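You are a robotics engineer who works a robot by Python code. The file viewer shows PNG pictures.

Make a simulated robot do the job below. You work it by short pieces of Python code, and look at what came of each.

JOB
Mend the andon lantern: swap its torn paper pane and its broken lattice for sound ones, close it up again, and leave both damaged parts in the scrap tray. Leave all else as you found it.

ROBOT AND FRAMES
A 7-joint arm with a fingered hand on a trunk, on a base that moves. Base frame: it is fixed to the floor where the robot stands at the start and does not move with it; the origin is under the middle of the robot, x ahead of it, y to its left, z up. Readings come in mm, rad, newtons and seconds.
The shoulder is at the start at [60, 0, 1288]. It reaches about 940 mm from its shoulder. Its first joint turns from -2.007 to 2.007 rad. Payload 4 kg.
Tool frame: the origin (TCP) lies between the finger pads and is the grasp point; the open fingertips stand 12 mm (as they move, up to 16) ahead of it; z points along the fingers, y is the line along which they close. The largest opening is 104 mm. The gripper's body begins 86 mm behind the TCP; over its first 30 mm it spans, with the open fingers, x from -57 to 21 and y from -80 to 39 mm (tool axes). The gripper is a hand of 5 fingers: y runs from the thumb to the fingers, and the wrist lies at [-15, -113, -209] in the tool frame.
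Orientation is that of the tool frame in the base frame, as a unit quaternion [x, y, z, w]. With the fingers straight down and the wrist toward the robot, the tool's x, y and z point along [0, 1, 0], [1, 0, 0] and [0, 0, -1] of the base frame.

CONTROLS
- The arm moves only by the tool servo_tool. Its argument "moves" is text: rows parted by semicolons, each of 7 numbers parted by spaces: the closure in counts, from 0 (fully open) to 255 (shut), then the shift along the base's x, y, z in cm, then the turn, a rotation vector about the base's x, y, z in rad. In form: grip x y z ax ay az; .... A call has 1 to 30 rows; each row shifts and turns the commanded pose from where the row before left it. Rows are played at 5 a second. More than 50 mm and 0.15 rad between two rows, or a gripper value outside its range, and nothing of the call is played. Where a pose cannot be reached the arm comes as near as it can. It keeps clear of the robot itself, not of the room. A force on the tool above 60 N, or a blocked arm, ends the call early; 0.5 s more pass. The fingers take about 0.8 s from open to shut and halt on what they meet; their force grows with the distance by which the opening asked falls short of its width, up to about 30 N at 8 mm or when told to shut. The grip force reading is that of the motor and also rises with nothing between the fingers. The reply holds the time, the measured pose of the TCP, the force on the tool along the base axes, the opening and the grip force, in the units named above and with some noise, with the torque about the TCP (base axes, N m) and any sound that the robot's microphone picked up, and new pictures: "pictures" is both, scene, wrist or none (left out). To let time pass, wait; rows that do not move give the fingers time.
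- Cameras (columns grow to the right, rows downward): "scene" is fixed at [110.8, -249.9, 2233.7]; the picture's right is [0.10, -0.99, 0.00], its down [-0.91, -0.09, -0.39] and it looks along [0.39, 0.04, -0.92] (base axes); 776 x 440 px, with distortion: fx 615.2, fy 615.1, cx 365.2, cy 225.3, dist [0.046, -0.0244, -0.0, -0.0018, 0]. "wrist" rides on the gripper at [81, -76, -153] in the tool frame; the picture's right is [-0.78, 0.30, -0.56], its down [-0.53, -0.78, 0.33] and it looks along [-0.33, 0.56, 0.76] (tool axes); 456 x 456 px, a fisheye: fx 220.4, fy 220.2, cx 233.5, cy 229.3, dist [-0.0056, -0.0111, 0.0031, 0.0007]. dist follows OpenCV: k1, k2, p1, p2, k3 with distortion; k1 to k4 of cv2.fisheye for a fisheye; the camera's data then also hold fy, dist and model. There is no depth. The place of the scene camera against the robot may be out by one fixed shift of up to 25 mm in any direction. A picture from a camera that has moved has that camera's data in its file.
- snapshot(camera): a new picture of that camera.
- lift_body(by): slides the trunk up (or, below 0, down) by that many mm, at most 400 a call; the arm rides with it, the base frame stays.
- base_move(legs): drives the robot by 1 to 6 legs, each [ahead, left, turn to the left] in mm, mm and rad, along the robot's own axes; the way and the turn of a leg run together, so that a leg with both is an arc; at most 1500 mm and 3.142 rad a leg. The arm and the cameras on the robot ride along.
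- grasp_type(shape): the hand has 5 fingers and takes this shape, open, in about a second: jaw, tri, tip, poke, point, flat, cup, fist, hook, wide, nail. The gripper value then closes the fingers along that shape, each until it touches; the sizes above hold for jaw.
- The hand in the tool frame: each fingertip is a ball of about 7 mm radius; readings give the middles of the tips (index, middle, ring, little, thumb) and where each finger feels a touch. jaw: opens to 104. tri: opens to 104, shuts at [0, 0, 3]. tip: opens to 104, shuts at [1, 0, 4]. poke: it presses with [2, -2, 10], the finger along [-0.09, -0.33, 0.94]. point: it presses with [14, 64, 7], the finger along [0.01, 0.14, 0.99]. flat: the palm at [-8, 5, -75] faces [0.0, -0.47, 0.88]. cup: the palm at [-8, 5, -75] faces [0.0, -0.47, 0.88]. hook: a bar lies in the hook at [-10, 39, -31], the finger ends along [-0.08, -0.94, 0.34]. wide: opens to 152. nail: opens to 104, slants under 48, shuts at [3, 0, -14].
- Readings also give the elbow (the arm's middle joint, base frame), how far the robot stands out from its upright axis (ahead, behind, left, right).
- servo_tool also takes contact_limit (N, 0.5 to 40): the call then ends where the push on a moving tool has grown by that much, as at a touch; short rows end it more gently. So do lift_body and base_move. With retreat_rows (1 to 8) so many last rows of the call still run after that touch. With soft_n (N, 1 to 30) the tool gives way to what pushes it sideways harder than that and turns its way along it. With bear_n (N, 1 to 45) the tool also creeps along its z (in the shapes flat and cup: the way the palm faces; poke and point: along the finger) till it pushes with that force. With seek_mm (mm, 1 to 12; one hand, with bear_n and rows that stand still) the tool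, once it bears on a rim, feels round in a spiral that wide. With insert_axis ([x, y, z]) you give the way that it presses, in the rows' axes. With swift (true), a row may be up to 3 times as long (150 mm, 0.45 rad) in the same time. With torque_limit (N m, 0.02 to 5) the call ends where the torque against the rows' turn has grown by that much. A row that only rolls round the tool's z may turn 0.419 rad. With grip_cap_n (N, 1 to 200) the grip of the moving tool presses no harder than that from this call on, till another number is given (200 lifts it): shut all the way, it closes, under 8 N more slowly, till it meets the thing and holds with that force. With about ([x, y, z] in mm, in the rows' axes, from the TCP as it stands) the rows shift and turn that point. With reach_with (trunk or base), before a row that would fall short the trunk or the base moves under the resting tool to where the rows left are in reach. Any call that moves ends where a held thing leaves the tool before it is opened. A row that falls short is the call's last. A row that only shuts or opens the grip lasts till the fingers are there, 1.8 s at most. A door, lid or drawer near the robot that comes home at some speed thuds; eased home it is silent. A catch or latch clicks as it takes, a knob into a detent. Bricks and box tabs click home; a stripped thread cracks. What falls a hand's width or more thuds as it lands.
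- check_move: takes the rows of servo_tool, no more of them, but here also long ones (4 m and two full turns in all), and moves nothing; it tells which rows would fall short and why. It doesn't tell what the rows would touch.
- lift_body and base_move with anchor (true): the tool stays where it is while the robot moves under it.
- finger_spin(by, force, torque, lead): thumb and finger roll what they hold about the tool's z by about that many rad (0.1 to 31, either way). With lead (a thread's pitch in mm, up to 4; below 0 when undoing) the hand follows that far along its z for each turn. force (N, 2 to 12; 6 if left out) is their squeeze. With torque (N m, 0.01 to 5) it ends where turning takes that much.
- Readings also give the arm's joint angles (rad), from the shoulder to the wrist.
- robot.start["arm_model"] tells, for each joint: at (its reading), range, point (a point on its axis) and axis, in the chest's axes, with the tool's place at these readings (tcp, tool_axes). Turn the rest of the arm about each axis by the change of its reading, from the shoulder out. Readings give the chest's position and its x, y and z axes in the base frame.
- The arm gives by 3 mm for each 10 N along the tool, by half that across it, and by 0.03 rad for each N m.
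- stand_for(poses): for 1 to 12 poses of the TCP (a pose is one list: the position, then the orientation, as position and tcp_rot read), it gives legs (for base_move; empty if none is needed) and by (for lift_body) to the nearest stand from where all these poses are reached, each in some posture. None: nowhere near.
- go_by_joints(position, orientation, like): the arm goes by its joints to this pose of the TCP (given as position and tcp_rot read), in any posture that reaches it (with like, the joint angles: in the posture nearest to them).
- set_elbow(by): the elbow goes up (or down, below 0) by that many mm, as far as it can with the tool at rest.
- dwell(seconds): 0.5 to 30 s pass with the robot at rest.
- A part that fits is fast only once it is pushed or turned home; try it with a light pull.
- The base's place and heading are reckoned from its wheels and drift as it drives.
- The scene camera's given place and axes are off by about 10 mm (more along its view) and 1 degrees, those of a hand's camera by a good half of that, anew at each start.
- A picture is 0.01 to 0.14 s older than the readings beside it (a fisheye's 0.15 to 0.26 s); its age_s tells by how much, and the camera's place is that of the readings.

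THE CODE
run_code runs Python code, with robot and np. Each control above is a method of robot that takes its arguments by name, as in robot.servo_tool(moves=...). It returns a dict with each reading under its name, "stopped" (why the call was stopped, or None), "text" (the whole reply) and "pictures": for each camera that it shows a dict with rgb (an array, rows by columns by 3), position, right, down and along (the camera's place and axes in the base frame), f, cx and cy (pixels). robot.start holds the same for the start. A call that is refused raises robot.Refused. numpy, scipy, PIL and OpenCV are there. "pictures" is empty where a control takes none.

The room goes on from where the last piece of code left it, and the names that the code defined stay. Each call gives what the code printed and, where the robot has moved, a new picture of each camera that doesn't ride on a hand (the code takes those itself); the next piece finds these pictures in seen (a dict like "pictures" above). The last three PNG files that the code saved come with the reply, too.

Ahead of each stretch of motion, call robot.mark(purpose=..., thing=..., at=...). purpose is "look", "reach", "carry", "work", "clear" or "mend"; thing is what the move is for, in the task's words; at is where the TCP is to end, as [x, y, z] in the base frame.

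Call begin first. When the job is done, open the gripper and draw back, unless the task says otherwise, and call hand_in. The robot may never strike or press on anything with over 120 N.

Request:
begin()

```text
The code runs in /workdir/runs/start0.
time_s: 0.0
position: [370.1, -276.2, 1074.8]
tcp_rot: [0.707, 0.707, 0.0, 0.0]
ft_force: [0.7, 0.4, -1.0]
wrist_torque: [-0.03, -0.02, -0.02]
grip_width: 103.7
finger_force: 0.0
shape: jaw
fingertips: [[5.6, 58.7, 2.6], [-11.3, 59.1, 3.2], [-28.4, 59.6, 0.9], [-42.9, 57.8, -19.2], [0.1, -59.4, 1.3]]
joint angles: [0.698, 0.553, -0.326, 2.091, -1.665, -0.681, 0.906]
elbow: [202.7, -117.7, 1584.0]
trunk travel left (down, up): [-868.0, 122.0]
robot x, y, heading: [3.1, 2.6, 0.004]
stands out: [447.0, 276.0, 276.0, 351.0]
chest position: [0.8, 0.2, 1287.4]
chest axes: [[1.0, 0.0, -0.0009], [0.0, 1.0, 0.0003], [0.0009, -0.0003, 1.0]]
at 0 s; pictures: scene
```

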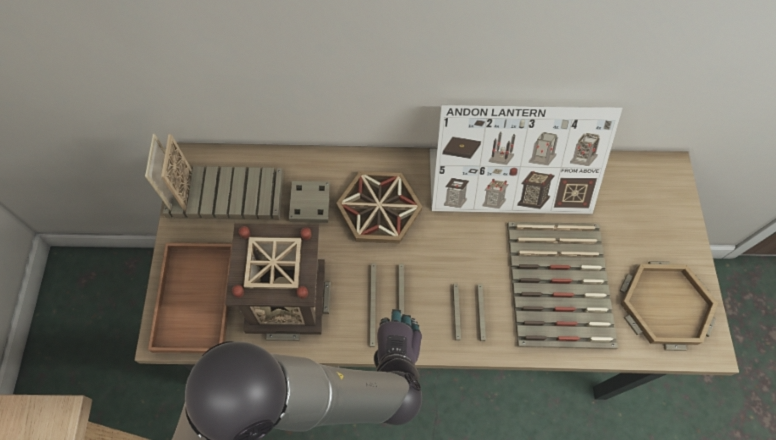

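```python
from PIL import Image
import cv2, json
print({k:(v if k not in('pictures','text') else None) for k,v in robot.start.items()})
s=robot.snapshot(camera='scene')
p=s['pictures']['scene']
print({k:v for k,v in p.items() if k!='rgb'})
im=Image.fromarray(p['rgb'])
im.crop((420,95,640,225)).resize((1540,910),Image.LANCZOS).save('sheet.png')
im.crop((130,120,360,370)).resize((1150,1250),Image.LANCZOS).save('left.png')
w=robot.snapshot(camera='wrist')['pictures']['wrist']
print({k:v for k,v in w.items() if k!='rgb'})
Image.fromarray(w['rgb']).resize((912,912),Image.LANCZOS).save('w.png')
```

```text
{'stopped': None, 'text': None, 'time_s': 0.0, 'position': [370.1, -276.2, 1074.8], 'tcp_rot': [0.707, 0.707, 0.0, 0.0], 'ft_force': [0.7, 0.4, -1.0], 'wrist_torque': [-0.03, -0.02, -0.02], 'grip_width': 103.7, 'finger_force': 0.0, 'shape': 'jaw', 'fingertips': [[5.6, 58.7, 2.6], [-11.3, 59.1, 3.2], [-28.4, 59.6, 0.9], [-42.9, 57.8, -19.2], [0.1, -59.4, 1.3]], 'joint angles': [0.698, 0.553, -0.326, 2.091, -1.665, -0.681, 0.906], 'elbow': [202.7, -117.7, 1584.0], 'trunk travel left (down, up)': [-868.0, 122.0], 'robot x, y, heading': [3.1, 2.6, 0.004], 'stands out': [447.0, 276.0, 276.0, 351.0], 'chest position': [0.8, 0.2, 1287.4], 'chest axes': [[1.0, 0.0, -0.0009], [0.0, 1.0, 0.0003], [0.0009, -0.0003, 1.0]], 'pictures': None, 'arm_model': {'at': [0.69726, 0.55257, -0.32568, 2.09108, -1.66417, -0.67998, 0.9053], 'range': [[-1.95477, 1.95477], [-0.31416, 2.70526], [-2.56563, 2.56563], [0.03491, 2.6529], [-2.86234, 2.86234], [-2.00713, 2.00713], [-3.00197, 3.00197]], 'point': [[58.9, 0.4, -99.8], [58.8, 0.4, 0.2], [101.0, -34.9, 89.6], [199.4, -117.5, 298.2], [217.2, -172.9, 202.6], [255.0, -290.7, -0.8], [297.2, -290.7, -56.6]], 'axis': [[0.0009, -0.0003, -1.0], [0.6422, 0.7666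, 0.0003], [0.4016, -0.3368, 0.8516], [0.8173, 0.5513, -0.1674], [0.1588, -0.4949, -0.8543], [-0.6277, 0.6173, -0.4743], [0.6028, -0.0002, -0.7979]], 'slides': [False, False, False, False, False, False, False], 'tcp': [368.7, -275.7, -209.9], 'tool_axes': [[0.0001, 1.0, -0.0002], [1.0, -0.0001, 0.0012], [0.0012, -0.0002, -1.0]]}}
{'position': array([ 110.8, -249.9, 2233.7]), 'right': array([ 0.1011, -0.9949,  0.    ]), 'down': array([-0.9143, -0.0929, -0.3942]), 'along': array([ 0.3922,  0.0398, -0.919 ]), 'f': 615.2, 'cx': 365.2, 'cy': 225.3, 'fy': 615.1, 'dist': array([ 0.046 , -0.0244, -0.    , -0.0018,  0.    ]), 'model': 'radial', 'age_s': 0.094}
{'position': array([ 294.1, -195.5, 1228.7]), 'right': array([ 0.2963, -0.7765,  0.5561]), 'down': array([-0.7775, -0.5343, -0.3317]), 'along': array([ 0.5547, -0.3341, -0.7621]), 'f': 220.4, 'cx': 233.5, 'cy': 229.3, 'fy': 220.2, 'dist': array([-0.0056, -0.0111,  0.0031,  0.0007]), 'model': 'fisheye', 'age_s': 0.186}
at 0 s; pictures: sheet.png, left.png, w.png
```

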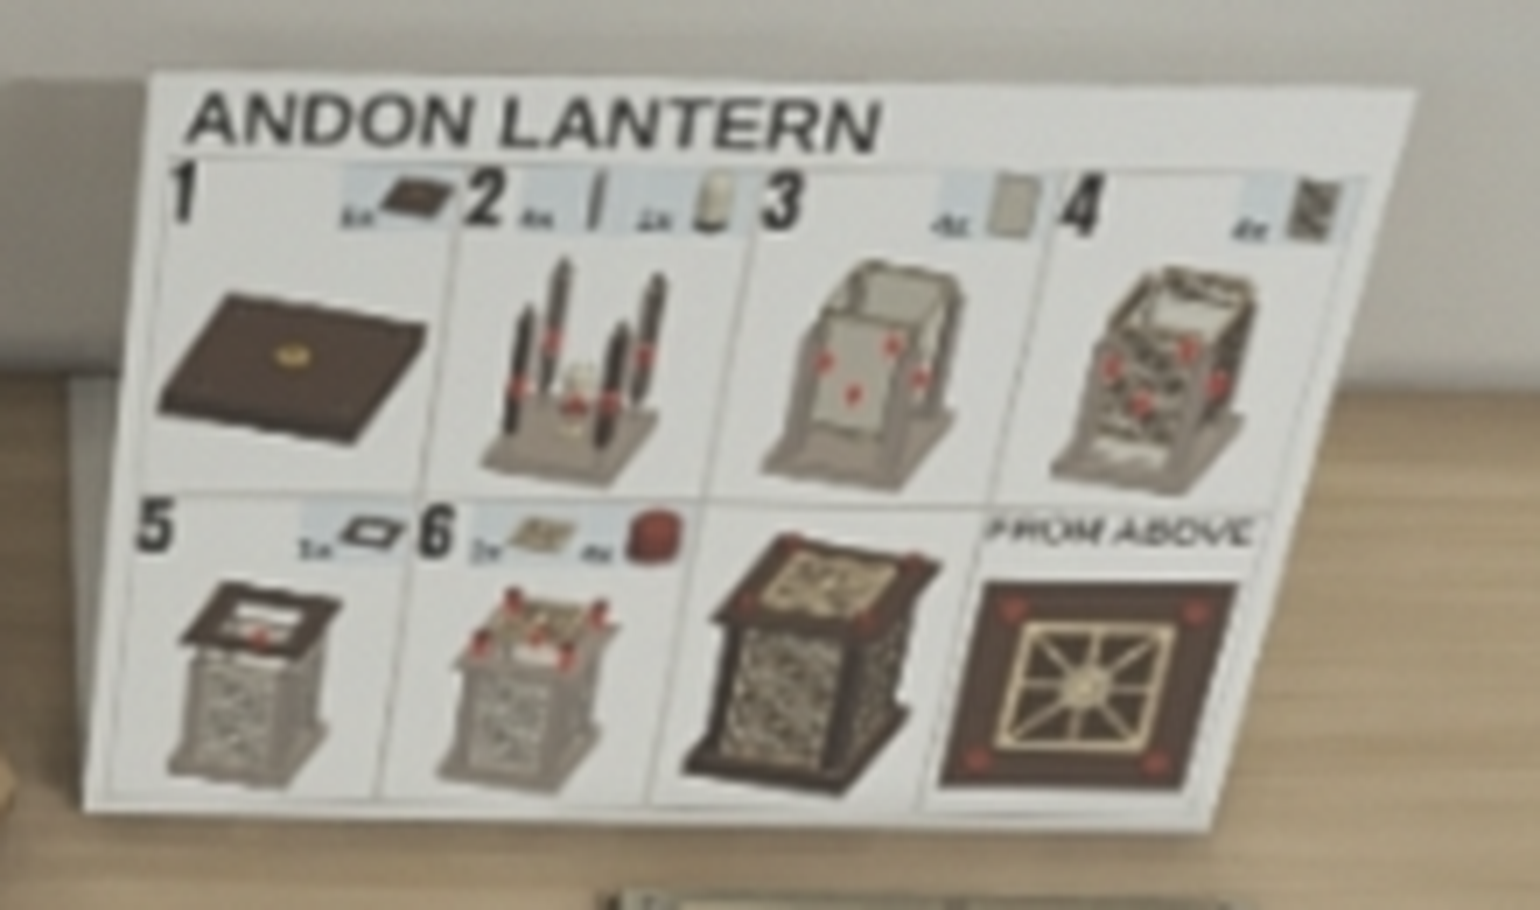

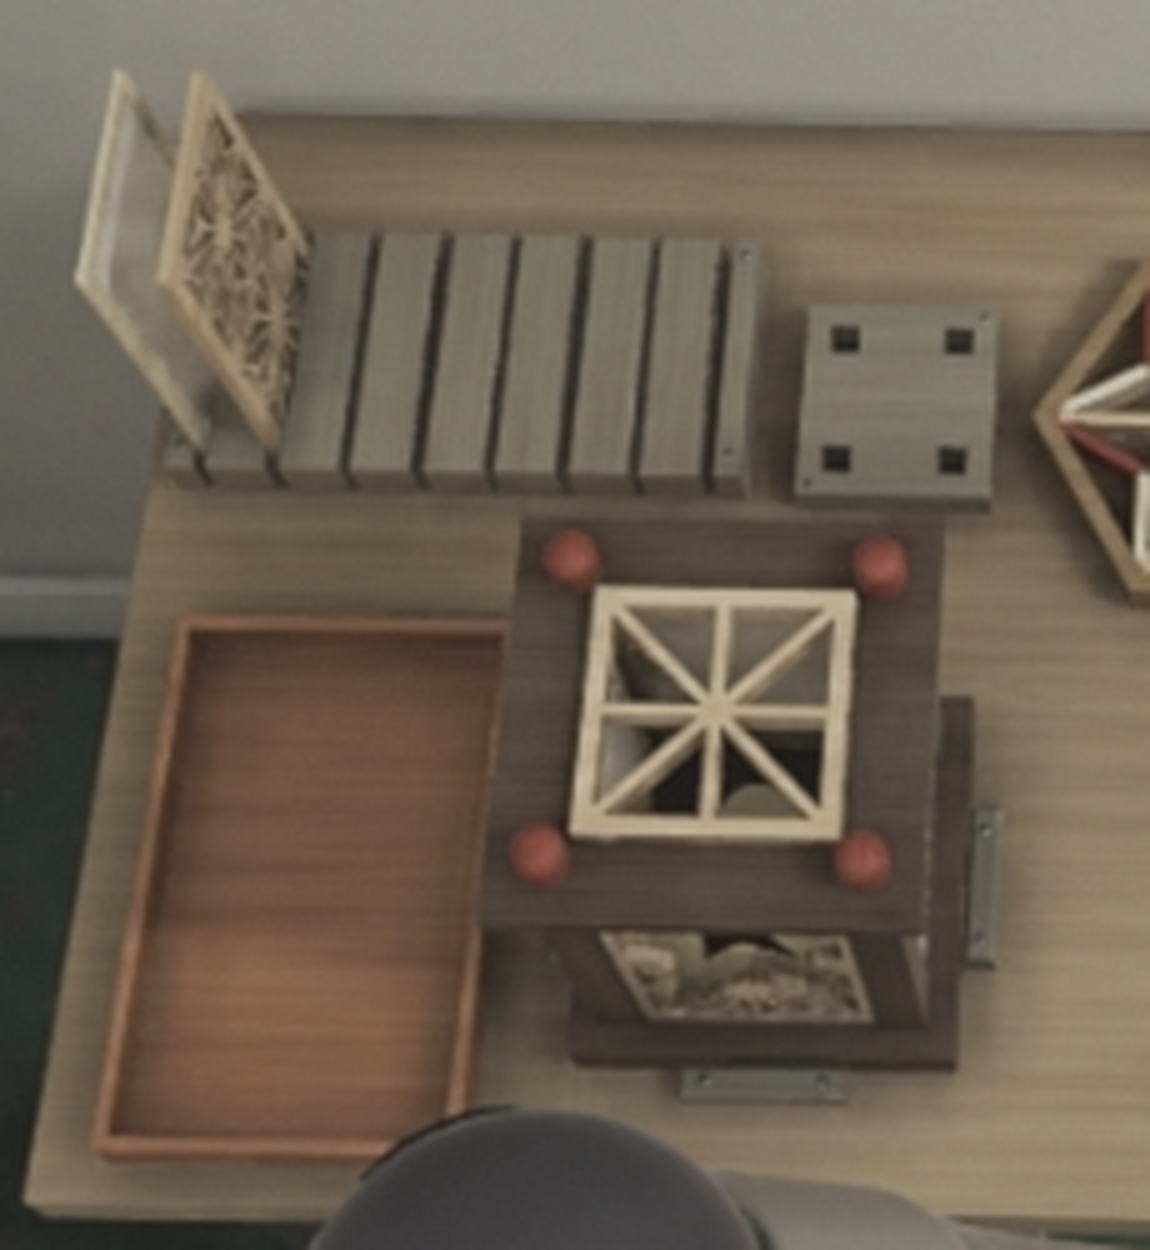

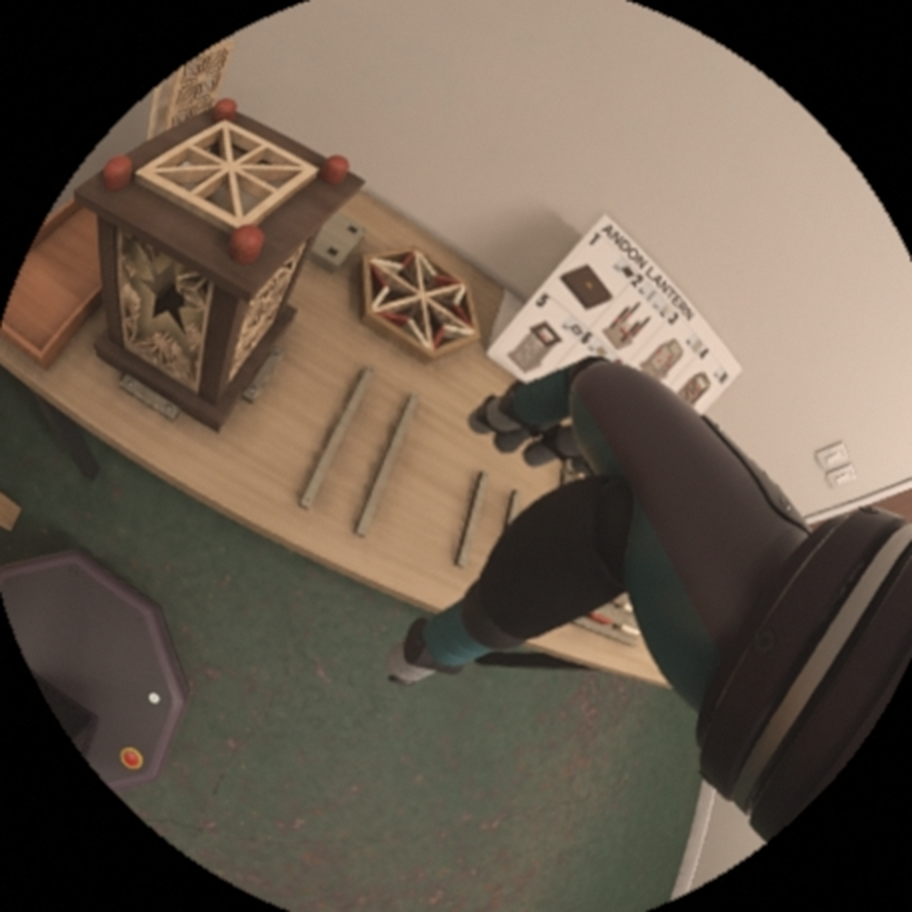

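```python
from scipy.spatial.transform import Rotation as Rot
from scipy.optimize import least_squares
def avg(cam,n=8):
    ps=[robot.snapshot(camera=cam)['pictures'][cam] for i in range(n)]
    q=dict(ps[-1]); q['rgb']=np.mean([x['rgb'].astype(float) for x in ps],0)
    for k in('position','right','down','along'): q[k]=np.mean([x[k] for x in ps],0)
    return q
def camR(c):
    M=np.array([c['right'],c['down'],c['along']]); u,s,v=np.linalg.svd(M); return u@v
def Kof(c): return np.array([[c['f'],0,c['cx']],[0,c['fy'],c['cy']],[0,0,1.]])
def proj(c,P):
    P=np.atleast_2d(np.array(P,float)); X=(P-c['position'])@camR(c).T
    if c['model']=='fisheye':
        r=np.hypot(X[:,0],X[:,1]); th=np.arctan2(r,X[:,2]); k=c['dist']
        td=th*(1+k[0]*th**2+k[1]*th**4+k[2]*th**6+k[3]*th**8)
        return np.c_[c['f']*td*X[:,0]/r+c['cx'],c['fy']*td*X[:,1]/r+c['cy']]
    return cv2.projectPoints(X,np.zeros(3),np.zeros(3),Kof(c),np.array(c['dist']))[0].reshape(-1,2)
def ray(c,uv):
    uv=np.atleast_2d(np.array(uv,float))
    if c['model']=='fisheye':
        x=(uv[:,0]-c['cx'])/c['f']; y=(uv[:,1]-c['cy'])/c['fy']; td=np.hypot(x,y); th=td.copy(); k=c['dist']
        for i in range(20): th=td/(1+k[0]*th**2+k[1]*th**4+k[2]*th**6+k[3]*th**8)
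        d=np.c_[np.sin(th)*x/td,np.sin(th)*y/td,np.cos(th)]
    else:
        n=cv2.undistortPoints(uv.reshape(-1,1,2),Kof(c),np.array(c['dist'])).reshape(-1,2)
        d=np.c_[n,np.ones(len(n))]; d/=np.linalg.norm(d,axis=1)[:,None]
    return d@camR(c)
def onz(c,uv,z):
    d=ray(c,uv); t=(z-c['position'][2])/d[:,2]; return c['position']+d*t[:,None]
def tri(obs):
    A=np.zeros((3,3));b=np.zeros(3)
    for c,uv in obs:
        d=ray(c,uv)[0]; M=np.eye(3)-np.outer(d,d); A+=M; b+=M@c['position']
    P=np.linalg.solve(A,b)
    return P,[np.round(proj(c,P)[0]-uv,1) for c,uv in obs]
from PIL import ImageDraw
def crop(c,box,s,name,pts=None,gamma=1.0,grid=10):
    a=np.clip(c['rgb'],0,255)/255.
    a=(a**gamma*255).astype(np.uint8)
    x0,y0,x1,y1=box
    im=Image.fromarray(a).crop(box).resize((int((x1-x0)*s),int((y1-y0)*s)),Image.BICUBIC)
    d=ImageDraw.Draw(im)
    if grid:
        for x in range((x0//grid+1)*grid,x1,grid):
            X=(x-x0+.5)*s; d.line([X,0,X,8],fill=(255,255,0)); d.text((X+2,8),str(x),fill=(255,255,0))
        for y in range((y0//grid+1)*grid,y1,grid):
            Y=(y-y0+.5)*s; d.line([0,Y,8,Y],fill=(255,255,0)); d.text((10,Y-5),str(y),fill=(255,255,0))
    if pts is not None:
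        for u,v in pts:
            X=(u-x0+.5)*s;Y=(v-y0+.5)*s; d.line([X-5,Y,X+5,Y],fill=(0,255,255)); d.line([X,Y-5,X,Y+5],fill=(0,255,255))
    im.save(name)
S0=avg('scene',12); W0=avg('wrist',12)
crop(S0,(215,210,345,350),9,'a.png',gamma=.75)
crop(W0,(20,15,200,225),6,'b.png',gamma=.75)
crop(S0,(425,100,630,220),7,'c.png',grid=0)
```

```text
at 0 s; pictures: a.png, b.png, c.png
```

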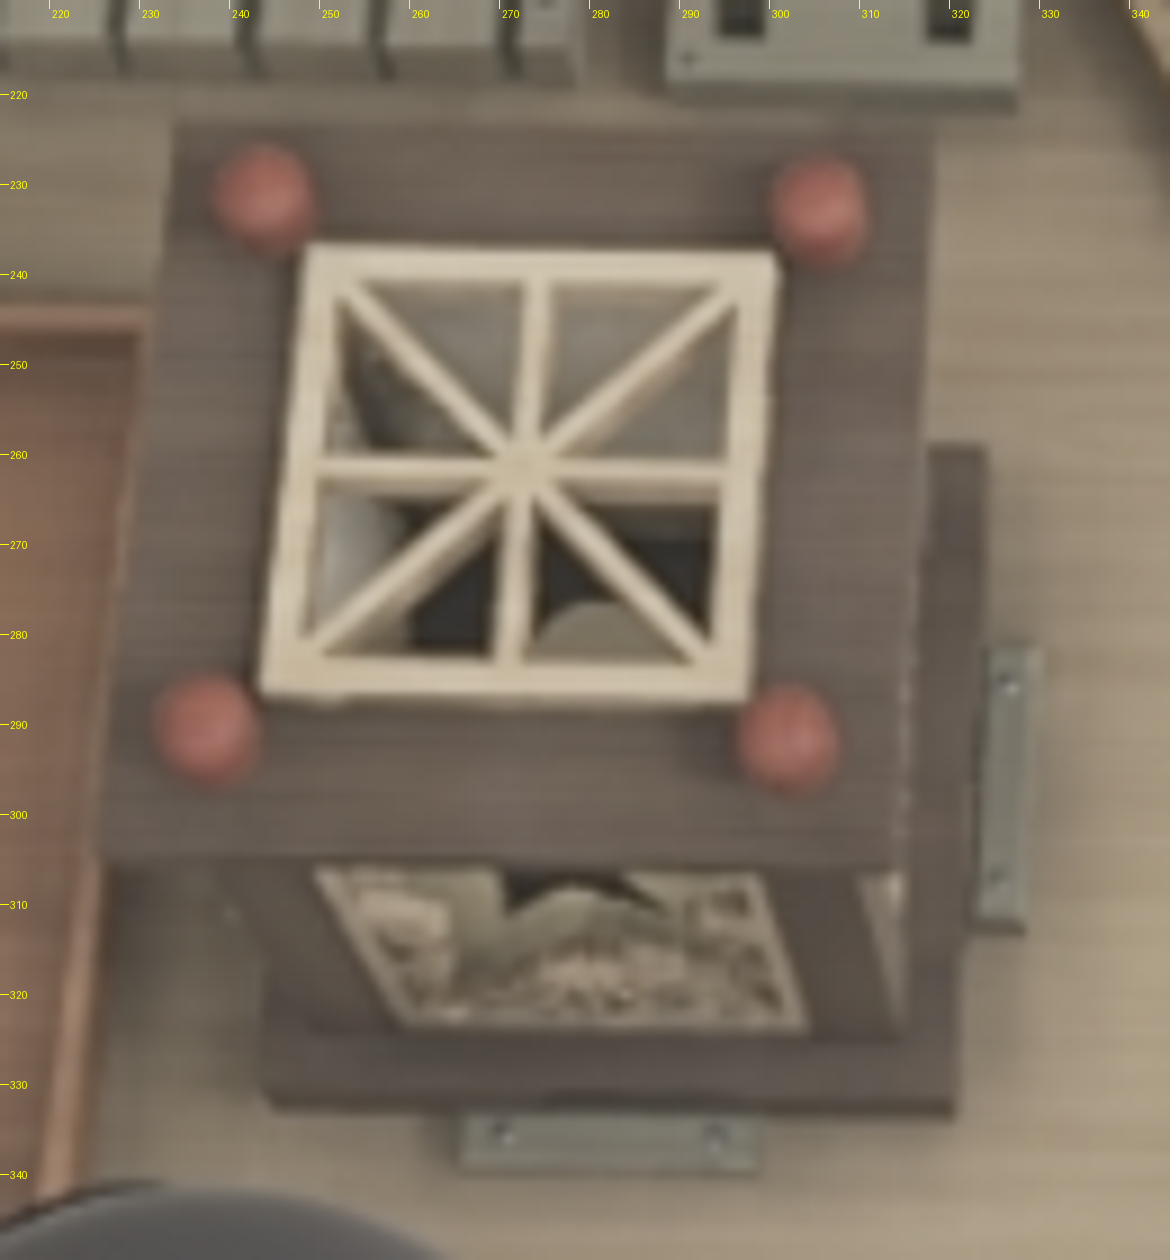

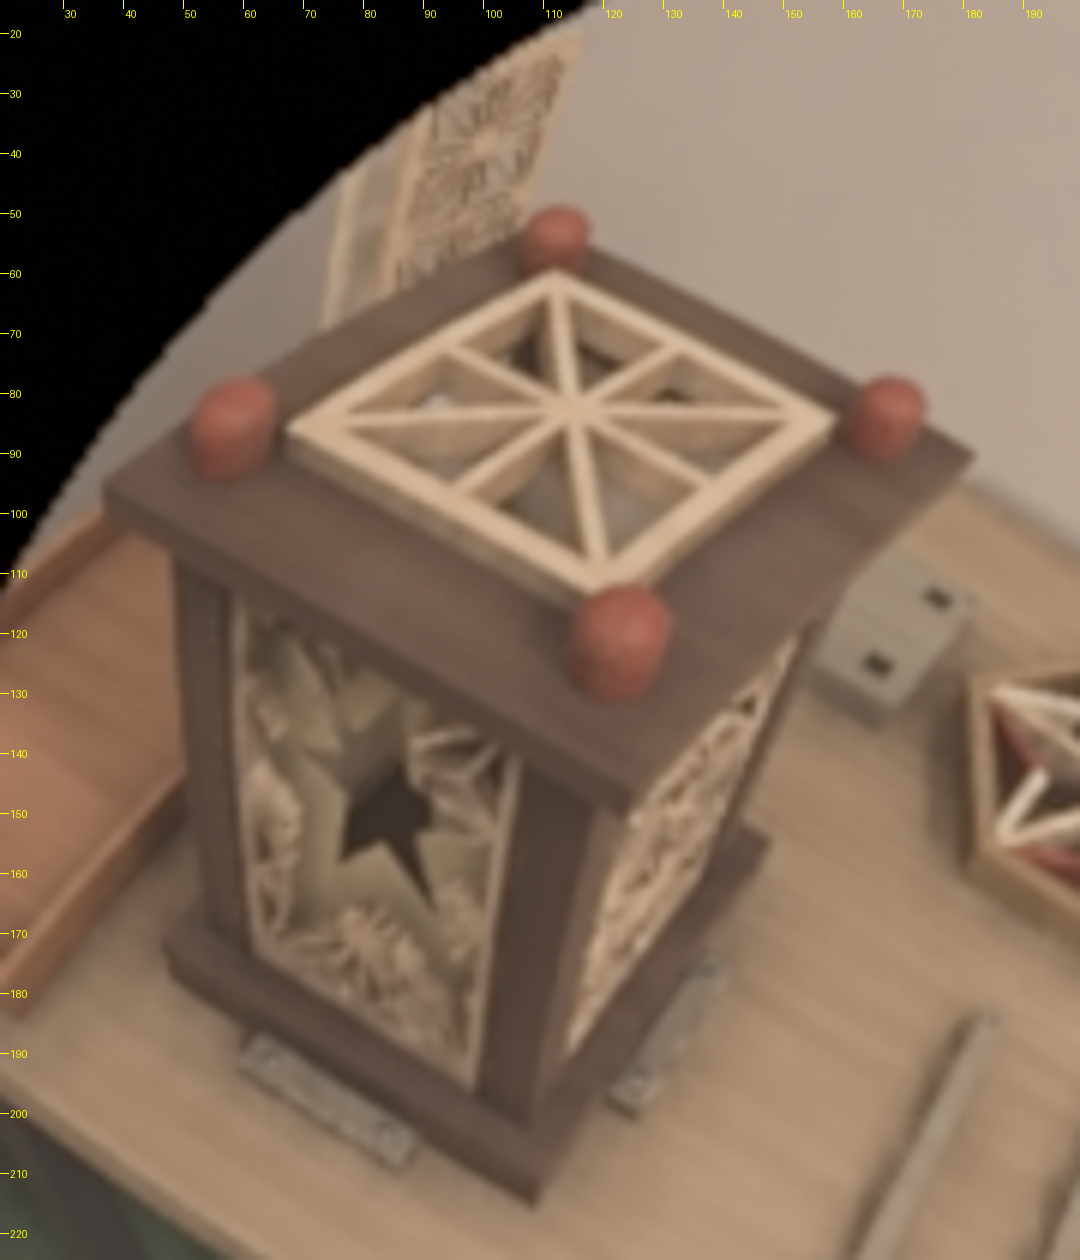

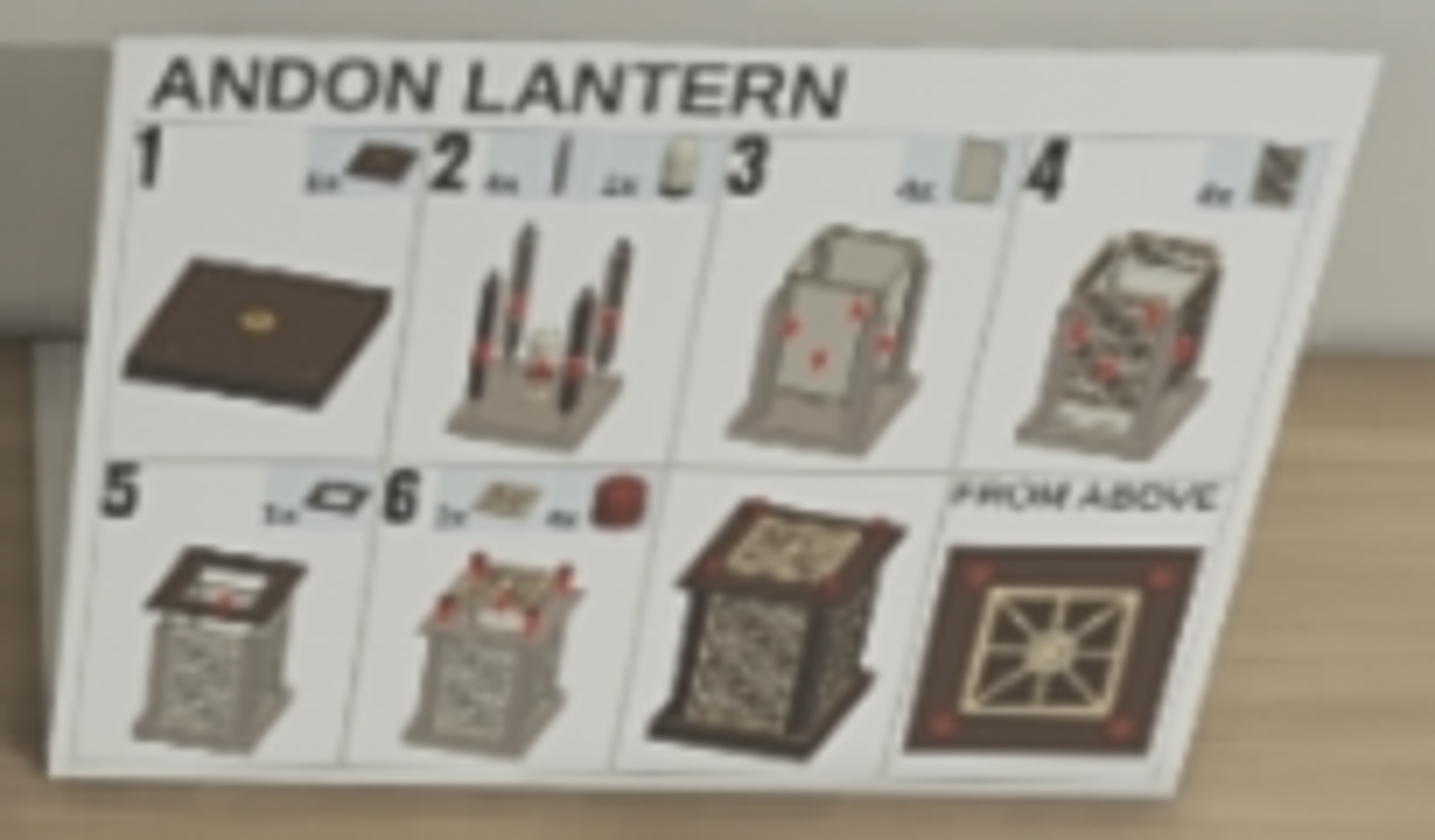

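```python
np.set_printoptions(precision=1,suppress=True)
def cp(o,s): return lambda X,Y: np.array([o[0]+X/s-.5,o[1]+Y/s-.5])
a=cp((215,210),9); b=cp((20,15),6)
F={'latFL':(a(306,243),b(555,269)),'latFR':(a(778,253),b(838,419)),'latNL':(a(259,692),b(286,428)),'latC':(a(522,467),b(570,408)),
'topNL':(a(98,857),b(103,482)),'topNR':(a(905,873),b(628,793)),'topFR':(a(936,130),b(976,454)),
'baseNRb':(a(955,1120),b(537,1207)),'baseFRt':(a(987,443),b(770,840)),
'capNL':(a(208,730),b(233,428)),'capNR':(a(788,738),b(620,643)),'capFR':(a(819,210),b(886,417)),'capFL':(a(265,197),b(557,240)),
'latbotR':(a(808,1032),b(474,1088)),'latbotL':(a(405,1025),b(255,950)),
'hole1':(a(948,22),b(877,664)),'screw1':(a(1010,686),b(710,968)),'screw2':(a(716,1138),b(397,1143)),'screw3':(a(503,1135),b(258,1055))}
for k,(u,v) in F.items(): print(k,*tri([(S0,u),(W0,v)]))
crop(S0,(330,240,520,370),7,'a.png',gamma=.9)
crop(W0,(130,100,290,300),6,'b.png',gamma=.9)
crop(S0,(135,125,345,235),7,'c.png',gamma=.9)
```

```text
latFL [ 582.5   38.2 1024.5] [array([ 4. , -2.4]), array([-5.4, -0.2])]
latFR [ 585.2  -71.6 1029.7] [array([ 2.9, -0.8]), array([-3.6, -1.2])]
latNL [ 476.3   31.  1021.4] [array([ 3.9, -3.9]), array([-7.2,  1.7])]
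latC [ 530.   -21.  1027.7] [array([ 3.6, -2. ]), array([-5.4, -0.4])]
topNL [ 439.8   64.  1010.3] [array([ 3.6, -5.1]), array([-7.6,  3.4])]
topNR [ 437.3 -121.3 1039.5] [array([ 2.6, -1. ]), array([-4.7, -0.9])]
topFR [ 622.5 -102.2 1021.1] [array([ 2.3, -0.3]), array([-2.5, -1.2])]
baseNRb [ 416.8 -128.5  899. ] [array([ 3.6, -1.5]), array([-5. , -0.6])]
baseFRt [ 607.4 -104.7  845.6] [array([ 1.7, -0.2]), array([-1.6, -0.7])]
capNL [ 466.6   41.2 1022. ] [array([ 3.8, -4.2]), array([-7.3,  2.1])]
capNR [ 467.8  -92.2 1036.3] [array([ 3.4, -1.5]), array([-5.9, -0.9])]
capFR [ 596.   -80.  1031.5] [array([ 2.9, -0.7]), array([-3.5, -1.4])]
capFL [ 592.5   49.  1026.9] [array([ 4.1, -2.5]), array([-5.5, -0.3])]
latbotR [443.2 -86.7 873.4] [array([ 3.7, -2.4]), array([-5.3,  0.4])]
latbotL [452.2  24.5 823.7] [array([ 3.5, -4.7]), array([-5.5,  2.7])]
hole1 [735.2 -78.  831.3] [array([ 2.2, -0.2]), array([-1.8, -0.9])]
screw1 [ 536.7 -121.4  860.2] [array([ 2.1, -0.3]), array([-2.2, -0.9])]
screw2 [430.  -61.6 822. ] [array([ 4.2, -4.1]), array([-6.3,  1.8])]
screw3 [426.7  -2.8 817.4] [array([ 2.8, -4.4]), array([-4.8,  2.9])]
at 0 s; pictures: a.png, b.png, c.png
```

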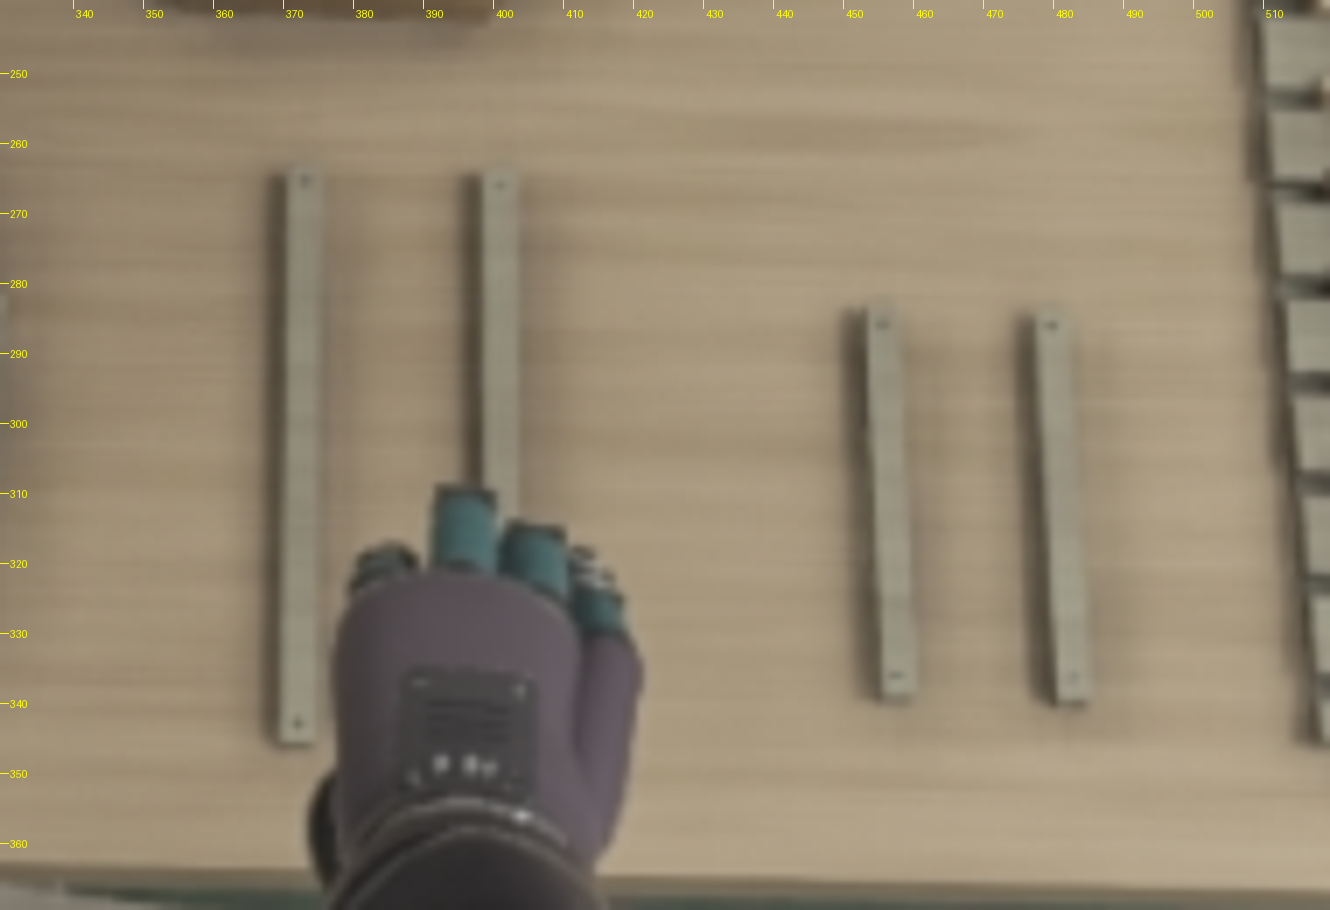

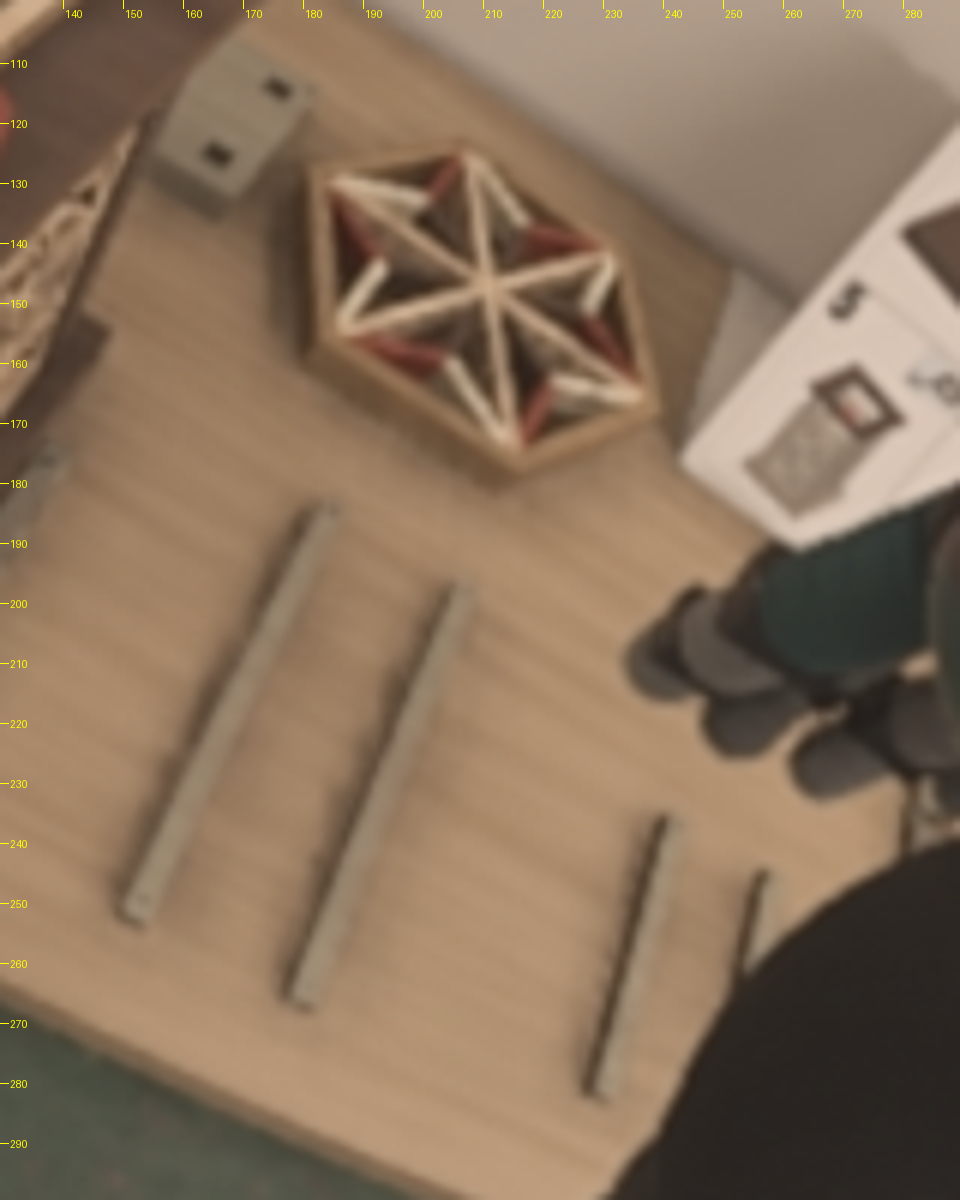

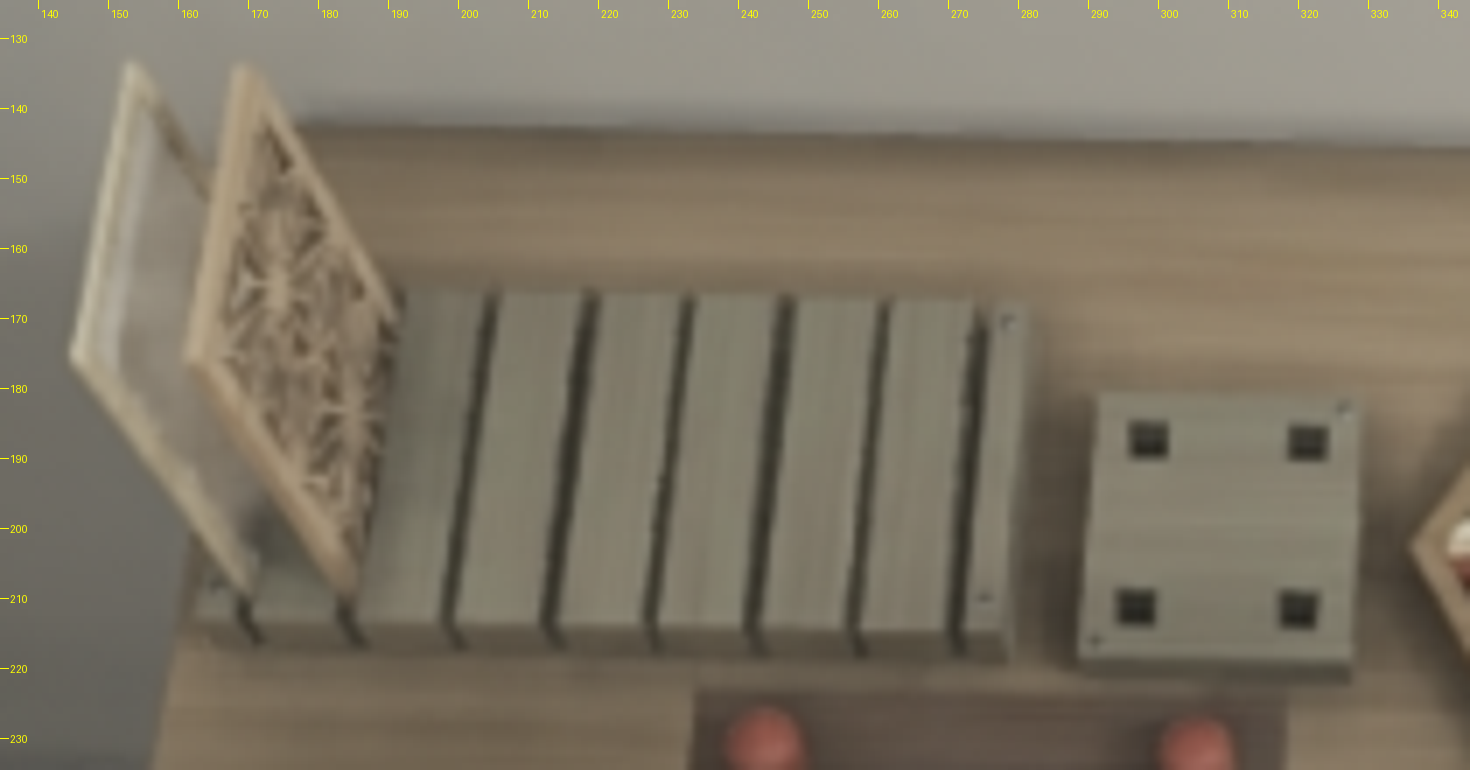

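```python
def Rz(a): return Rot.from_rotvec([0,0,a]).as_matrix()
R0=np.array([[0,1,0],[1,0,0],[0,0,-1.]]).T   # columns: tool x,y,z
st=robot.start
W0['tcp']=np.array(st['position']);W0['R']=Rot.from_quat(st['tcp_rot']).as_matrix()
# nominal wrist camera in the tool frame
CAMP=W0['R'].T@(W0['position']-W0['tcp']); CAMR=camR(W0)@W0['R']
print(CAMP,np.round(CAMR,3).tolist())
def fix_scene(c,e):
    q=dict(c); q['position']=c['position']+e[:3]; M=camR(c)@Rot.from_rotvec(e[3:6]).as_matrix().T
    q['right'],q['down'],q['along']=M; return q
def fix_wrist(c,e,n=np.zeros(6)):
    Rt=camR(c).T@CAMR
    q=dict(c); q['position']=c['position']+Rt@e[:3]+n[:3]; M=camR(c)@Rot.from_rotvec(Rt@e[3:6]+n[3:6]).as_matrix().T
    q['right'],q['down'],q['along']=M; return q
a2=cp((330,240),7); b2=cp((130,100),6); c2=cp((135,125),7)
OBS=[]  # (view,name,uv,sigma)
VIEWS={'S0':S0,'W0':W0}
for k,(u,v) in F.items(): OBS+=[('S0',k,u,.5),('W0',k,v,.5)]
OBS+=[('S0','latNR',a(750,700),.5),('S0','topFL',a(173,122),.5)]
for k,u,v in [('L1n',a2(297,723),b2(143,901)),('L1f',a2(305,181),b2(331,509)),('S1n',a2(896,676),b2(601,1080)),('hole2',c2(1308,442),b2(277,89))]:
    OBS+=[('S0',k,u,.5),('W0',k,v,.7)]
OBS+=[('S0','L2f',a2(500,184),.5),('S0','S1f',a2(882,324),.5),('S0','S2f',a2(1050,325),.5),('S0','S2n',a2(1073,677),.5)]
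PAR=dict(cx=530,cy=-20,yaw=.07,hl=54,zl=1025,ht=90,zt=1018,hc=65,zc=1030,hb=90,zb0=810,zb1=825,hp=55,xp=70,zscr=818,zbar=820,zh=835)
SG={'FL':(1,1),'FR':(1,-1),'NL':(-1,1),'NR':(-1,-1)}
FREEZ={'screw1':'zscr','screw2':'zscr','screw3':'zscr','L1n':'zbar','L1f':'zbar','S1n':'zbar','L2f':'zbar','S1f':'zbar','S2f':'zbar','S2n':'zbar','hole1':'zh','hole2':'zh'}
for k,z in FREEZ.items():
    P=onz(S0,[o[2] for o in OBS if o[1]==k and o[0]=='S0'][0],820)[0]; PAR[k+'x']=P[0];PAR[k+'y']=P[1]
def LW(p,x,y,z): return np.array([p['cx'],p['cy'],0])+Rz(p['yaw'])@np.array([x,y,z])
def point(p,k):
    if k in FREEZ: return np.array([p[k+'x'],p[k+'y'],p[FREEZ[k]]])
    if k+'_z' in p: return np.array([p[k+'_x'],p[k+'_y'],p[k+'_z']])
    if k=='latC': return LW(p,0,0,p['zl'])
    if k=='latbotR': return LW(p,-p['xp'],-p['hp'],p['zb1'])
    if k=='latbotL': return LW(p,-p['xp'],p['hp'],p['zb1'])
    if k.startswith('base'):
        s=SG[k[4:6]]; return LW(p,s[0]*p['hb'],s[1]*p['hb'],p['zb0'] if k[6]=='b' else p['zb1'])
    s=SG[k[3:5]]; h,z={'lat':('hl','zl'),'top':('ht','zt'),'cap':('hc','zc')}[k[:3]]
    return LW(p,s[0]*p[h],s[1]*p[h],p[z])
ES=np.zeros(6);EW=np.zeros(6);EXTRA=[]
def BA(show=True):
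    global ES,EW,PAR,CAM,NW
    keys=list(PAR); wv=[v for v in VIEWS if v[0]=='W']
    def un(x):
        p=dict(zip(keys,x[12:12+len(keys)])); n=x[12+len(keys):].reshape(-1,6)
        cams={v:(fix_scene(c,x[:6]) if v[0]=='S' else fix_wrist(c,x[6:12],n[wv.index(v)])) for v,c in VIEWS.items()}
        return p,n,cams
    def f(x):
        p,n,cams=un(x); r=[]
        pts={k:point(p,k) for k in set(o[1] for o in OBS)}
        for v in VIEWS:
            oo=[o for o in OBS if o[0]==v]
            if oo: r.append(((proj(cams[v],[pts[o[1]] for o in oo])-np.array([o[2] for o in oo]))/np.array([o[3] for o in oo])[:,None]).ravel())
        r+=[x[:3]/16,x[3:6]/.014,x[6:9]/4,x[9:12]/.008,(n/np.array([.4,.4,.4,.002,.002,.002])).ravel()]
        r+=[np.atleast_1d(g(p,x[6:12])) for g in EXTRA]
        r.append((x[12:12+len(keys)]-x0[12:12+len(keys)])/300)
        return np.concatenate(r)
    x0=np.r_[ES,EW,[PAR[k] for k in keys],np.zeros(6*len(wv))]
    s=least_squares(f,x0,loss='soft_l1',f_scale=2,x_scale='jac')
    PAR,NW,CAM=un(s.x); ES=s.x[:6];EW=s.x[6:12]
    sd=np.sqrt(np.diag(np.linalg.pinv(s.jac.T@s.jac)))
    if show:
        print('cost',round(s.cost,1),'ES',ES[:3],np.degrees(ES[3:]),'EW',EW[:3],np.degrees(EW[3:]),'sd',sd[6:9],np.degrees(sd[9:12]))
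        print({k:(round(float(PAR[k]),4 if 'yaw' in k else 1),round(float(sd[12+i]),3 if 'yaw' in k else 1)) for i,k in enumerate(keys)})
        for v,k,uv,sg in OBS:
            e=proj(CAM[v],point(PAR,k))[0]-uv
            if np.hypot(*e)>2*sg: print(v,k,e)
BA()
```

```text
[  80.7  -76.  -153.9] [[-0.776, 0.296, -0.556], [-0.534, -0.778, 0.332], [-0.334, 0.555, 0.762]]
cost 26.0 ES [7.  7.6 0.7] [-0.4 -0.6 -0.4] EW [-0.4 -0.5 -0. ] [ 0.4 -0.6 -0.2] sd [3.9 3.9 4. ] [0.3 0.2 0.4]
{'cx': (555.4, 6.2), 'cy': (-15.0, 5.5), 'yaw': (0.0767, 0.008), 'hl': (56.3, 1.0), 'zl': (1005.4, 6.3), 'ht': (92.5, 1.5), 'zt': (995.9, 6.4), 'hc': (66.7, 1.1), 'zc': (1007.7, 6.2), 'hb': (92.3, 1.8), 'zb0': (755.4, 11.1), 'zb1': (783.2, 9.8), 'hp': (53.7, 1.1), 'xp': (76.1, 1.6), 'zscr': (772.4, 10.9), 'zbar': (766.4, 10.5), 'zh': (779.8, 10.3), 'screw1x': (588.8, 7.1), 'screw1y': (-114.9, 5.2), 'screw2x': (454.6, 5.5), 'screw2y': (-57.1, 5.5), 'screw3x': (449.5, 5.6), 'screw3y': (5.3, 5.9), 'L1nx': (457.8, 5.5), 'L1ny': (-240.3, 4.7), 'L1fx': (654.9, 7.9), 'L1fy': (-224.8, 5.2), 'S1nx': (493.5, 6.2), 'S1ny': (-443.8, 6.3), 'L2fx': (660.3, 8.0), 'L2fy': (-295.4, 5.5), 'S1fx': (620.6, 7.7), 'S1fy': (-435.1, 6.4), 'S2fx': (626.1, 7.9), 'S2fy': (-494.8, 7.1), 'S2nx': (499.4, 6.5), 'S2ny': (-504.9, 7.0), 'hole1x': (783.9, 9.6), 'hole1y': (-74.1, 6.1), 'hole2x': (854.4, 10.6), 'hole2y': (-69.2, 6.4)}
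S0 screw2 [1.9 0.4]
W0 screw2 [-0.7 -1.1]
at 0 s; pictures: none, as the robot has not moved
```

```python
from scipy.spatial.transform import Slerp
CMD={'p':np.array([370.,-276.,1075.]),'R':R0.copy(),'g':0}
LAST={'r':robot.start}
def RY(yaw): return Rz(yaw)@R0
def rep(r,full=False):
    LAST['r']=r
    R=Rot.from_quat(r['tcp_rot']).as_matrix()
    print('t',r['time_s'],'stop',r['stopped'],'pos',r['position'],'err',np.array(r['position'])-CMD['p'],'rerr(mrad)',1000*Rot.from_matrix(R@CMD['R'].T).as_rotvec(),'F',r['ft_force'],'T',r['wrist_torque'],'w',r['grip_width'],'ff',r['finger_force'])
    ex={k:v for k,v in r.items() if k not in robot.start}
    if ex: print('   ',ex)
    if full: print(r['text'])
def rows_for(way,step=40,rstep=.12,ease=True,start=None):
    # way: list of (p,R,g); one flowing path through them
    s0=start or CMD
    P=[s0['p']]+[np.array(w[0],float) for w in way]; Rs=[s0['R']]
    G=[s0['g']]
    for w in way:
        Rs.append(Rs[-1] if w[1] is None else w[1]); G.append(G[-1] if w[2] is None else w[2])
    L=[max(np.linalg.norm(P[i+1]-P[i])/step,Rot.from_matrix(Rs[i+1]@Rs[i].T).magnitude()/rstep,1e-3) for i in range(len(way))]
    T=np.r_[0,np.cumsum(L)]; n=int(np.ceil(T[-1]))
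    if ease and n>=3:
        w=np.r_[.45,np.ones(n-1),.6,.25] if n>=4 else np.r_[.5,np.ones(n-1),.5]
    else: w=np.ones(n)
    t=np.minimum(np.cumsum(w)/w.sum()*T[-1],T[-1])
    sl=Slerp(T,Rot.from_matrix(Rs)); out=[]; pp,RR=P[0],Rs[0]
    for x in t:
        p=np.array([np.interp(x,T,[q[k] for q in P]) for k in range(3)]); R=sl(x).as_matrix(); g=int(round(np.interp(x,T,G)))
        out.append((g,(p-pp)/10,Rot.from_matrix(R@RR.T).as_rotvec())); pp,RR=p,R
    return out,dict(p=P[-1],R=Rs[-1],g=G[-1])
def txt(rows): return '; '.join('%d %.4f %.4f %.4f %.5f %.5f %.5f'%(g,*d,*r) for g,d,r in rows)
def go(way,step=40,rstep=.12,ease=True,hold=0,full=False,**kw):
    rows,end=rows_for(way,step,rstep,ease)
    rows+=[(end['g'],np.zeros(3),np.zeros(3))]*hold
    r=robot.servo_tool(moves=txt(rows),**kw); CMD.update(end); rep(r,full)
    if r['stopped']:
        CMD['p']=np.array(r['position']); print(r['text'])
    return r
def grip(g,n=3,**kw):
    r=robot.servo_tool(moves='; '.join(['%d 0 0 0 0 0 0'%g]*n),**kw); CMD['g']=g; rep(r); print('   tips',r['fingertips']); return r
def chk(way,start=None):
    rows,end=rows_for(way,150,.45,False,start); print(robot.check_move(moves=txt(rows))['text'])
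def wpic(name,n=6):
    robot.snapshot(camera='wrist')
    c=avg('wrist',n); VIEWS[name]=c; return c
robot.mark(purpose='reach',thing='top lattice of the lantern',at=[555,-15,1003])
r=robot.grasp_type(shape='tip'); print(r['text'])
r=go([([400,-235,1110],RY(-.05),0),([470,-130,1120],RY(-.18),20)],full=True)
W1=wpic('W1')
crop(W1,(0,0,456,456),2.5,'a.png',grid=50)
```

```text
time_s: 0.9
position: [369.8, -276.2, 1074.7]
tcp_rot: [0.707, 0.707, -0.001, -0.001]
ft_force: [-0.6, 0.4, 0.2]
wrist_torque: [-0.04, -0.01, 0.02]
grip_width: 98.2
finger_force: 0.1
shape: tip
fingertips: [[0.1, 58.3, 2.1], [-9.1, -2.8, -42.3], [-24.9, -7.1, -52.8], [-37.1, -9.2, -54.7], [0.1, -59.4, 1.3]]
joint angles: [0.696, 0.553, -0.326, 2.091, -1.665, -0.679, 0.906]
elbow: [202.7, -117.7, 1584.0]
trunk travel left (down, up): [-868.0, 122.0]
robot x, y, heading: [3.1, 2.6, 0.004]
stands out: [437.0, 276.0, 276.0, 351.0]
chest position: [0.8, 0.2, 1287.4]
chest axes: [[1.0, 0.0, -0.0009], [0.0, 1.0, 0.0003], [0.0009, -0.0003, 1.0]]
t 3.1 stop None pos [470.6, -129.1, 1122.2] err [0.6 0.9 2.2] rerr(mrad) [ 1.3 -1.5 -1.3] F [0.7, -0.1, 0.7] T [-0.01, 0.01, -0.03] w 93.8 ff 0.1
    {"joints allow a turn about the tool's z of": [3.84, -5.76]}
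time_s: 3.1
position: [470.6, -129.1, 1122.2]
tcp_rot: [0.768, 0.64, 0.001, 0.0]
ft_force: [0.7, -0.1, 0.7]
wrist_torque: [-0.01, 0.01, -0.03]
grip_width: 93.8
finger_force: 0.1
shape: tip
fingertips: [[0.9, 50.9, 5.0], [-9.0, -2.7, -46.9], [-25.2, -6.9, -54.4], [-36.9, -7.8, -62.1], [-0.3, -56.6, 2.0]]
joint angles: [0.265, 0.346, -0.148, 2.185, -1.443, -0.176, 1.293]
elbow: [174.7, -30.3, 1614.5]
joints allow a turn about the tool's z of: [3.84, -5.76]
trunk travel left (down, up): [-868.0, 122.0]
robot x, y, heading: [3.1, 2.6, 0.004]
stands out: [530.0, 276.0, 276.0, 276.0]
chest position: [1.5, -0.3, 1288.2]
chest axes: [[1.0, 0.0, -0.001], [0.0, 1.0, -0.0003], [0.001, 0.0003, 1.0]]
at 3 s; pictures: scene, a.png
```

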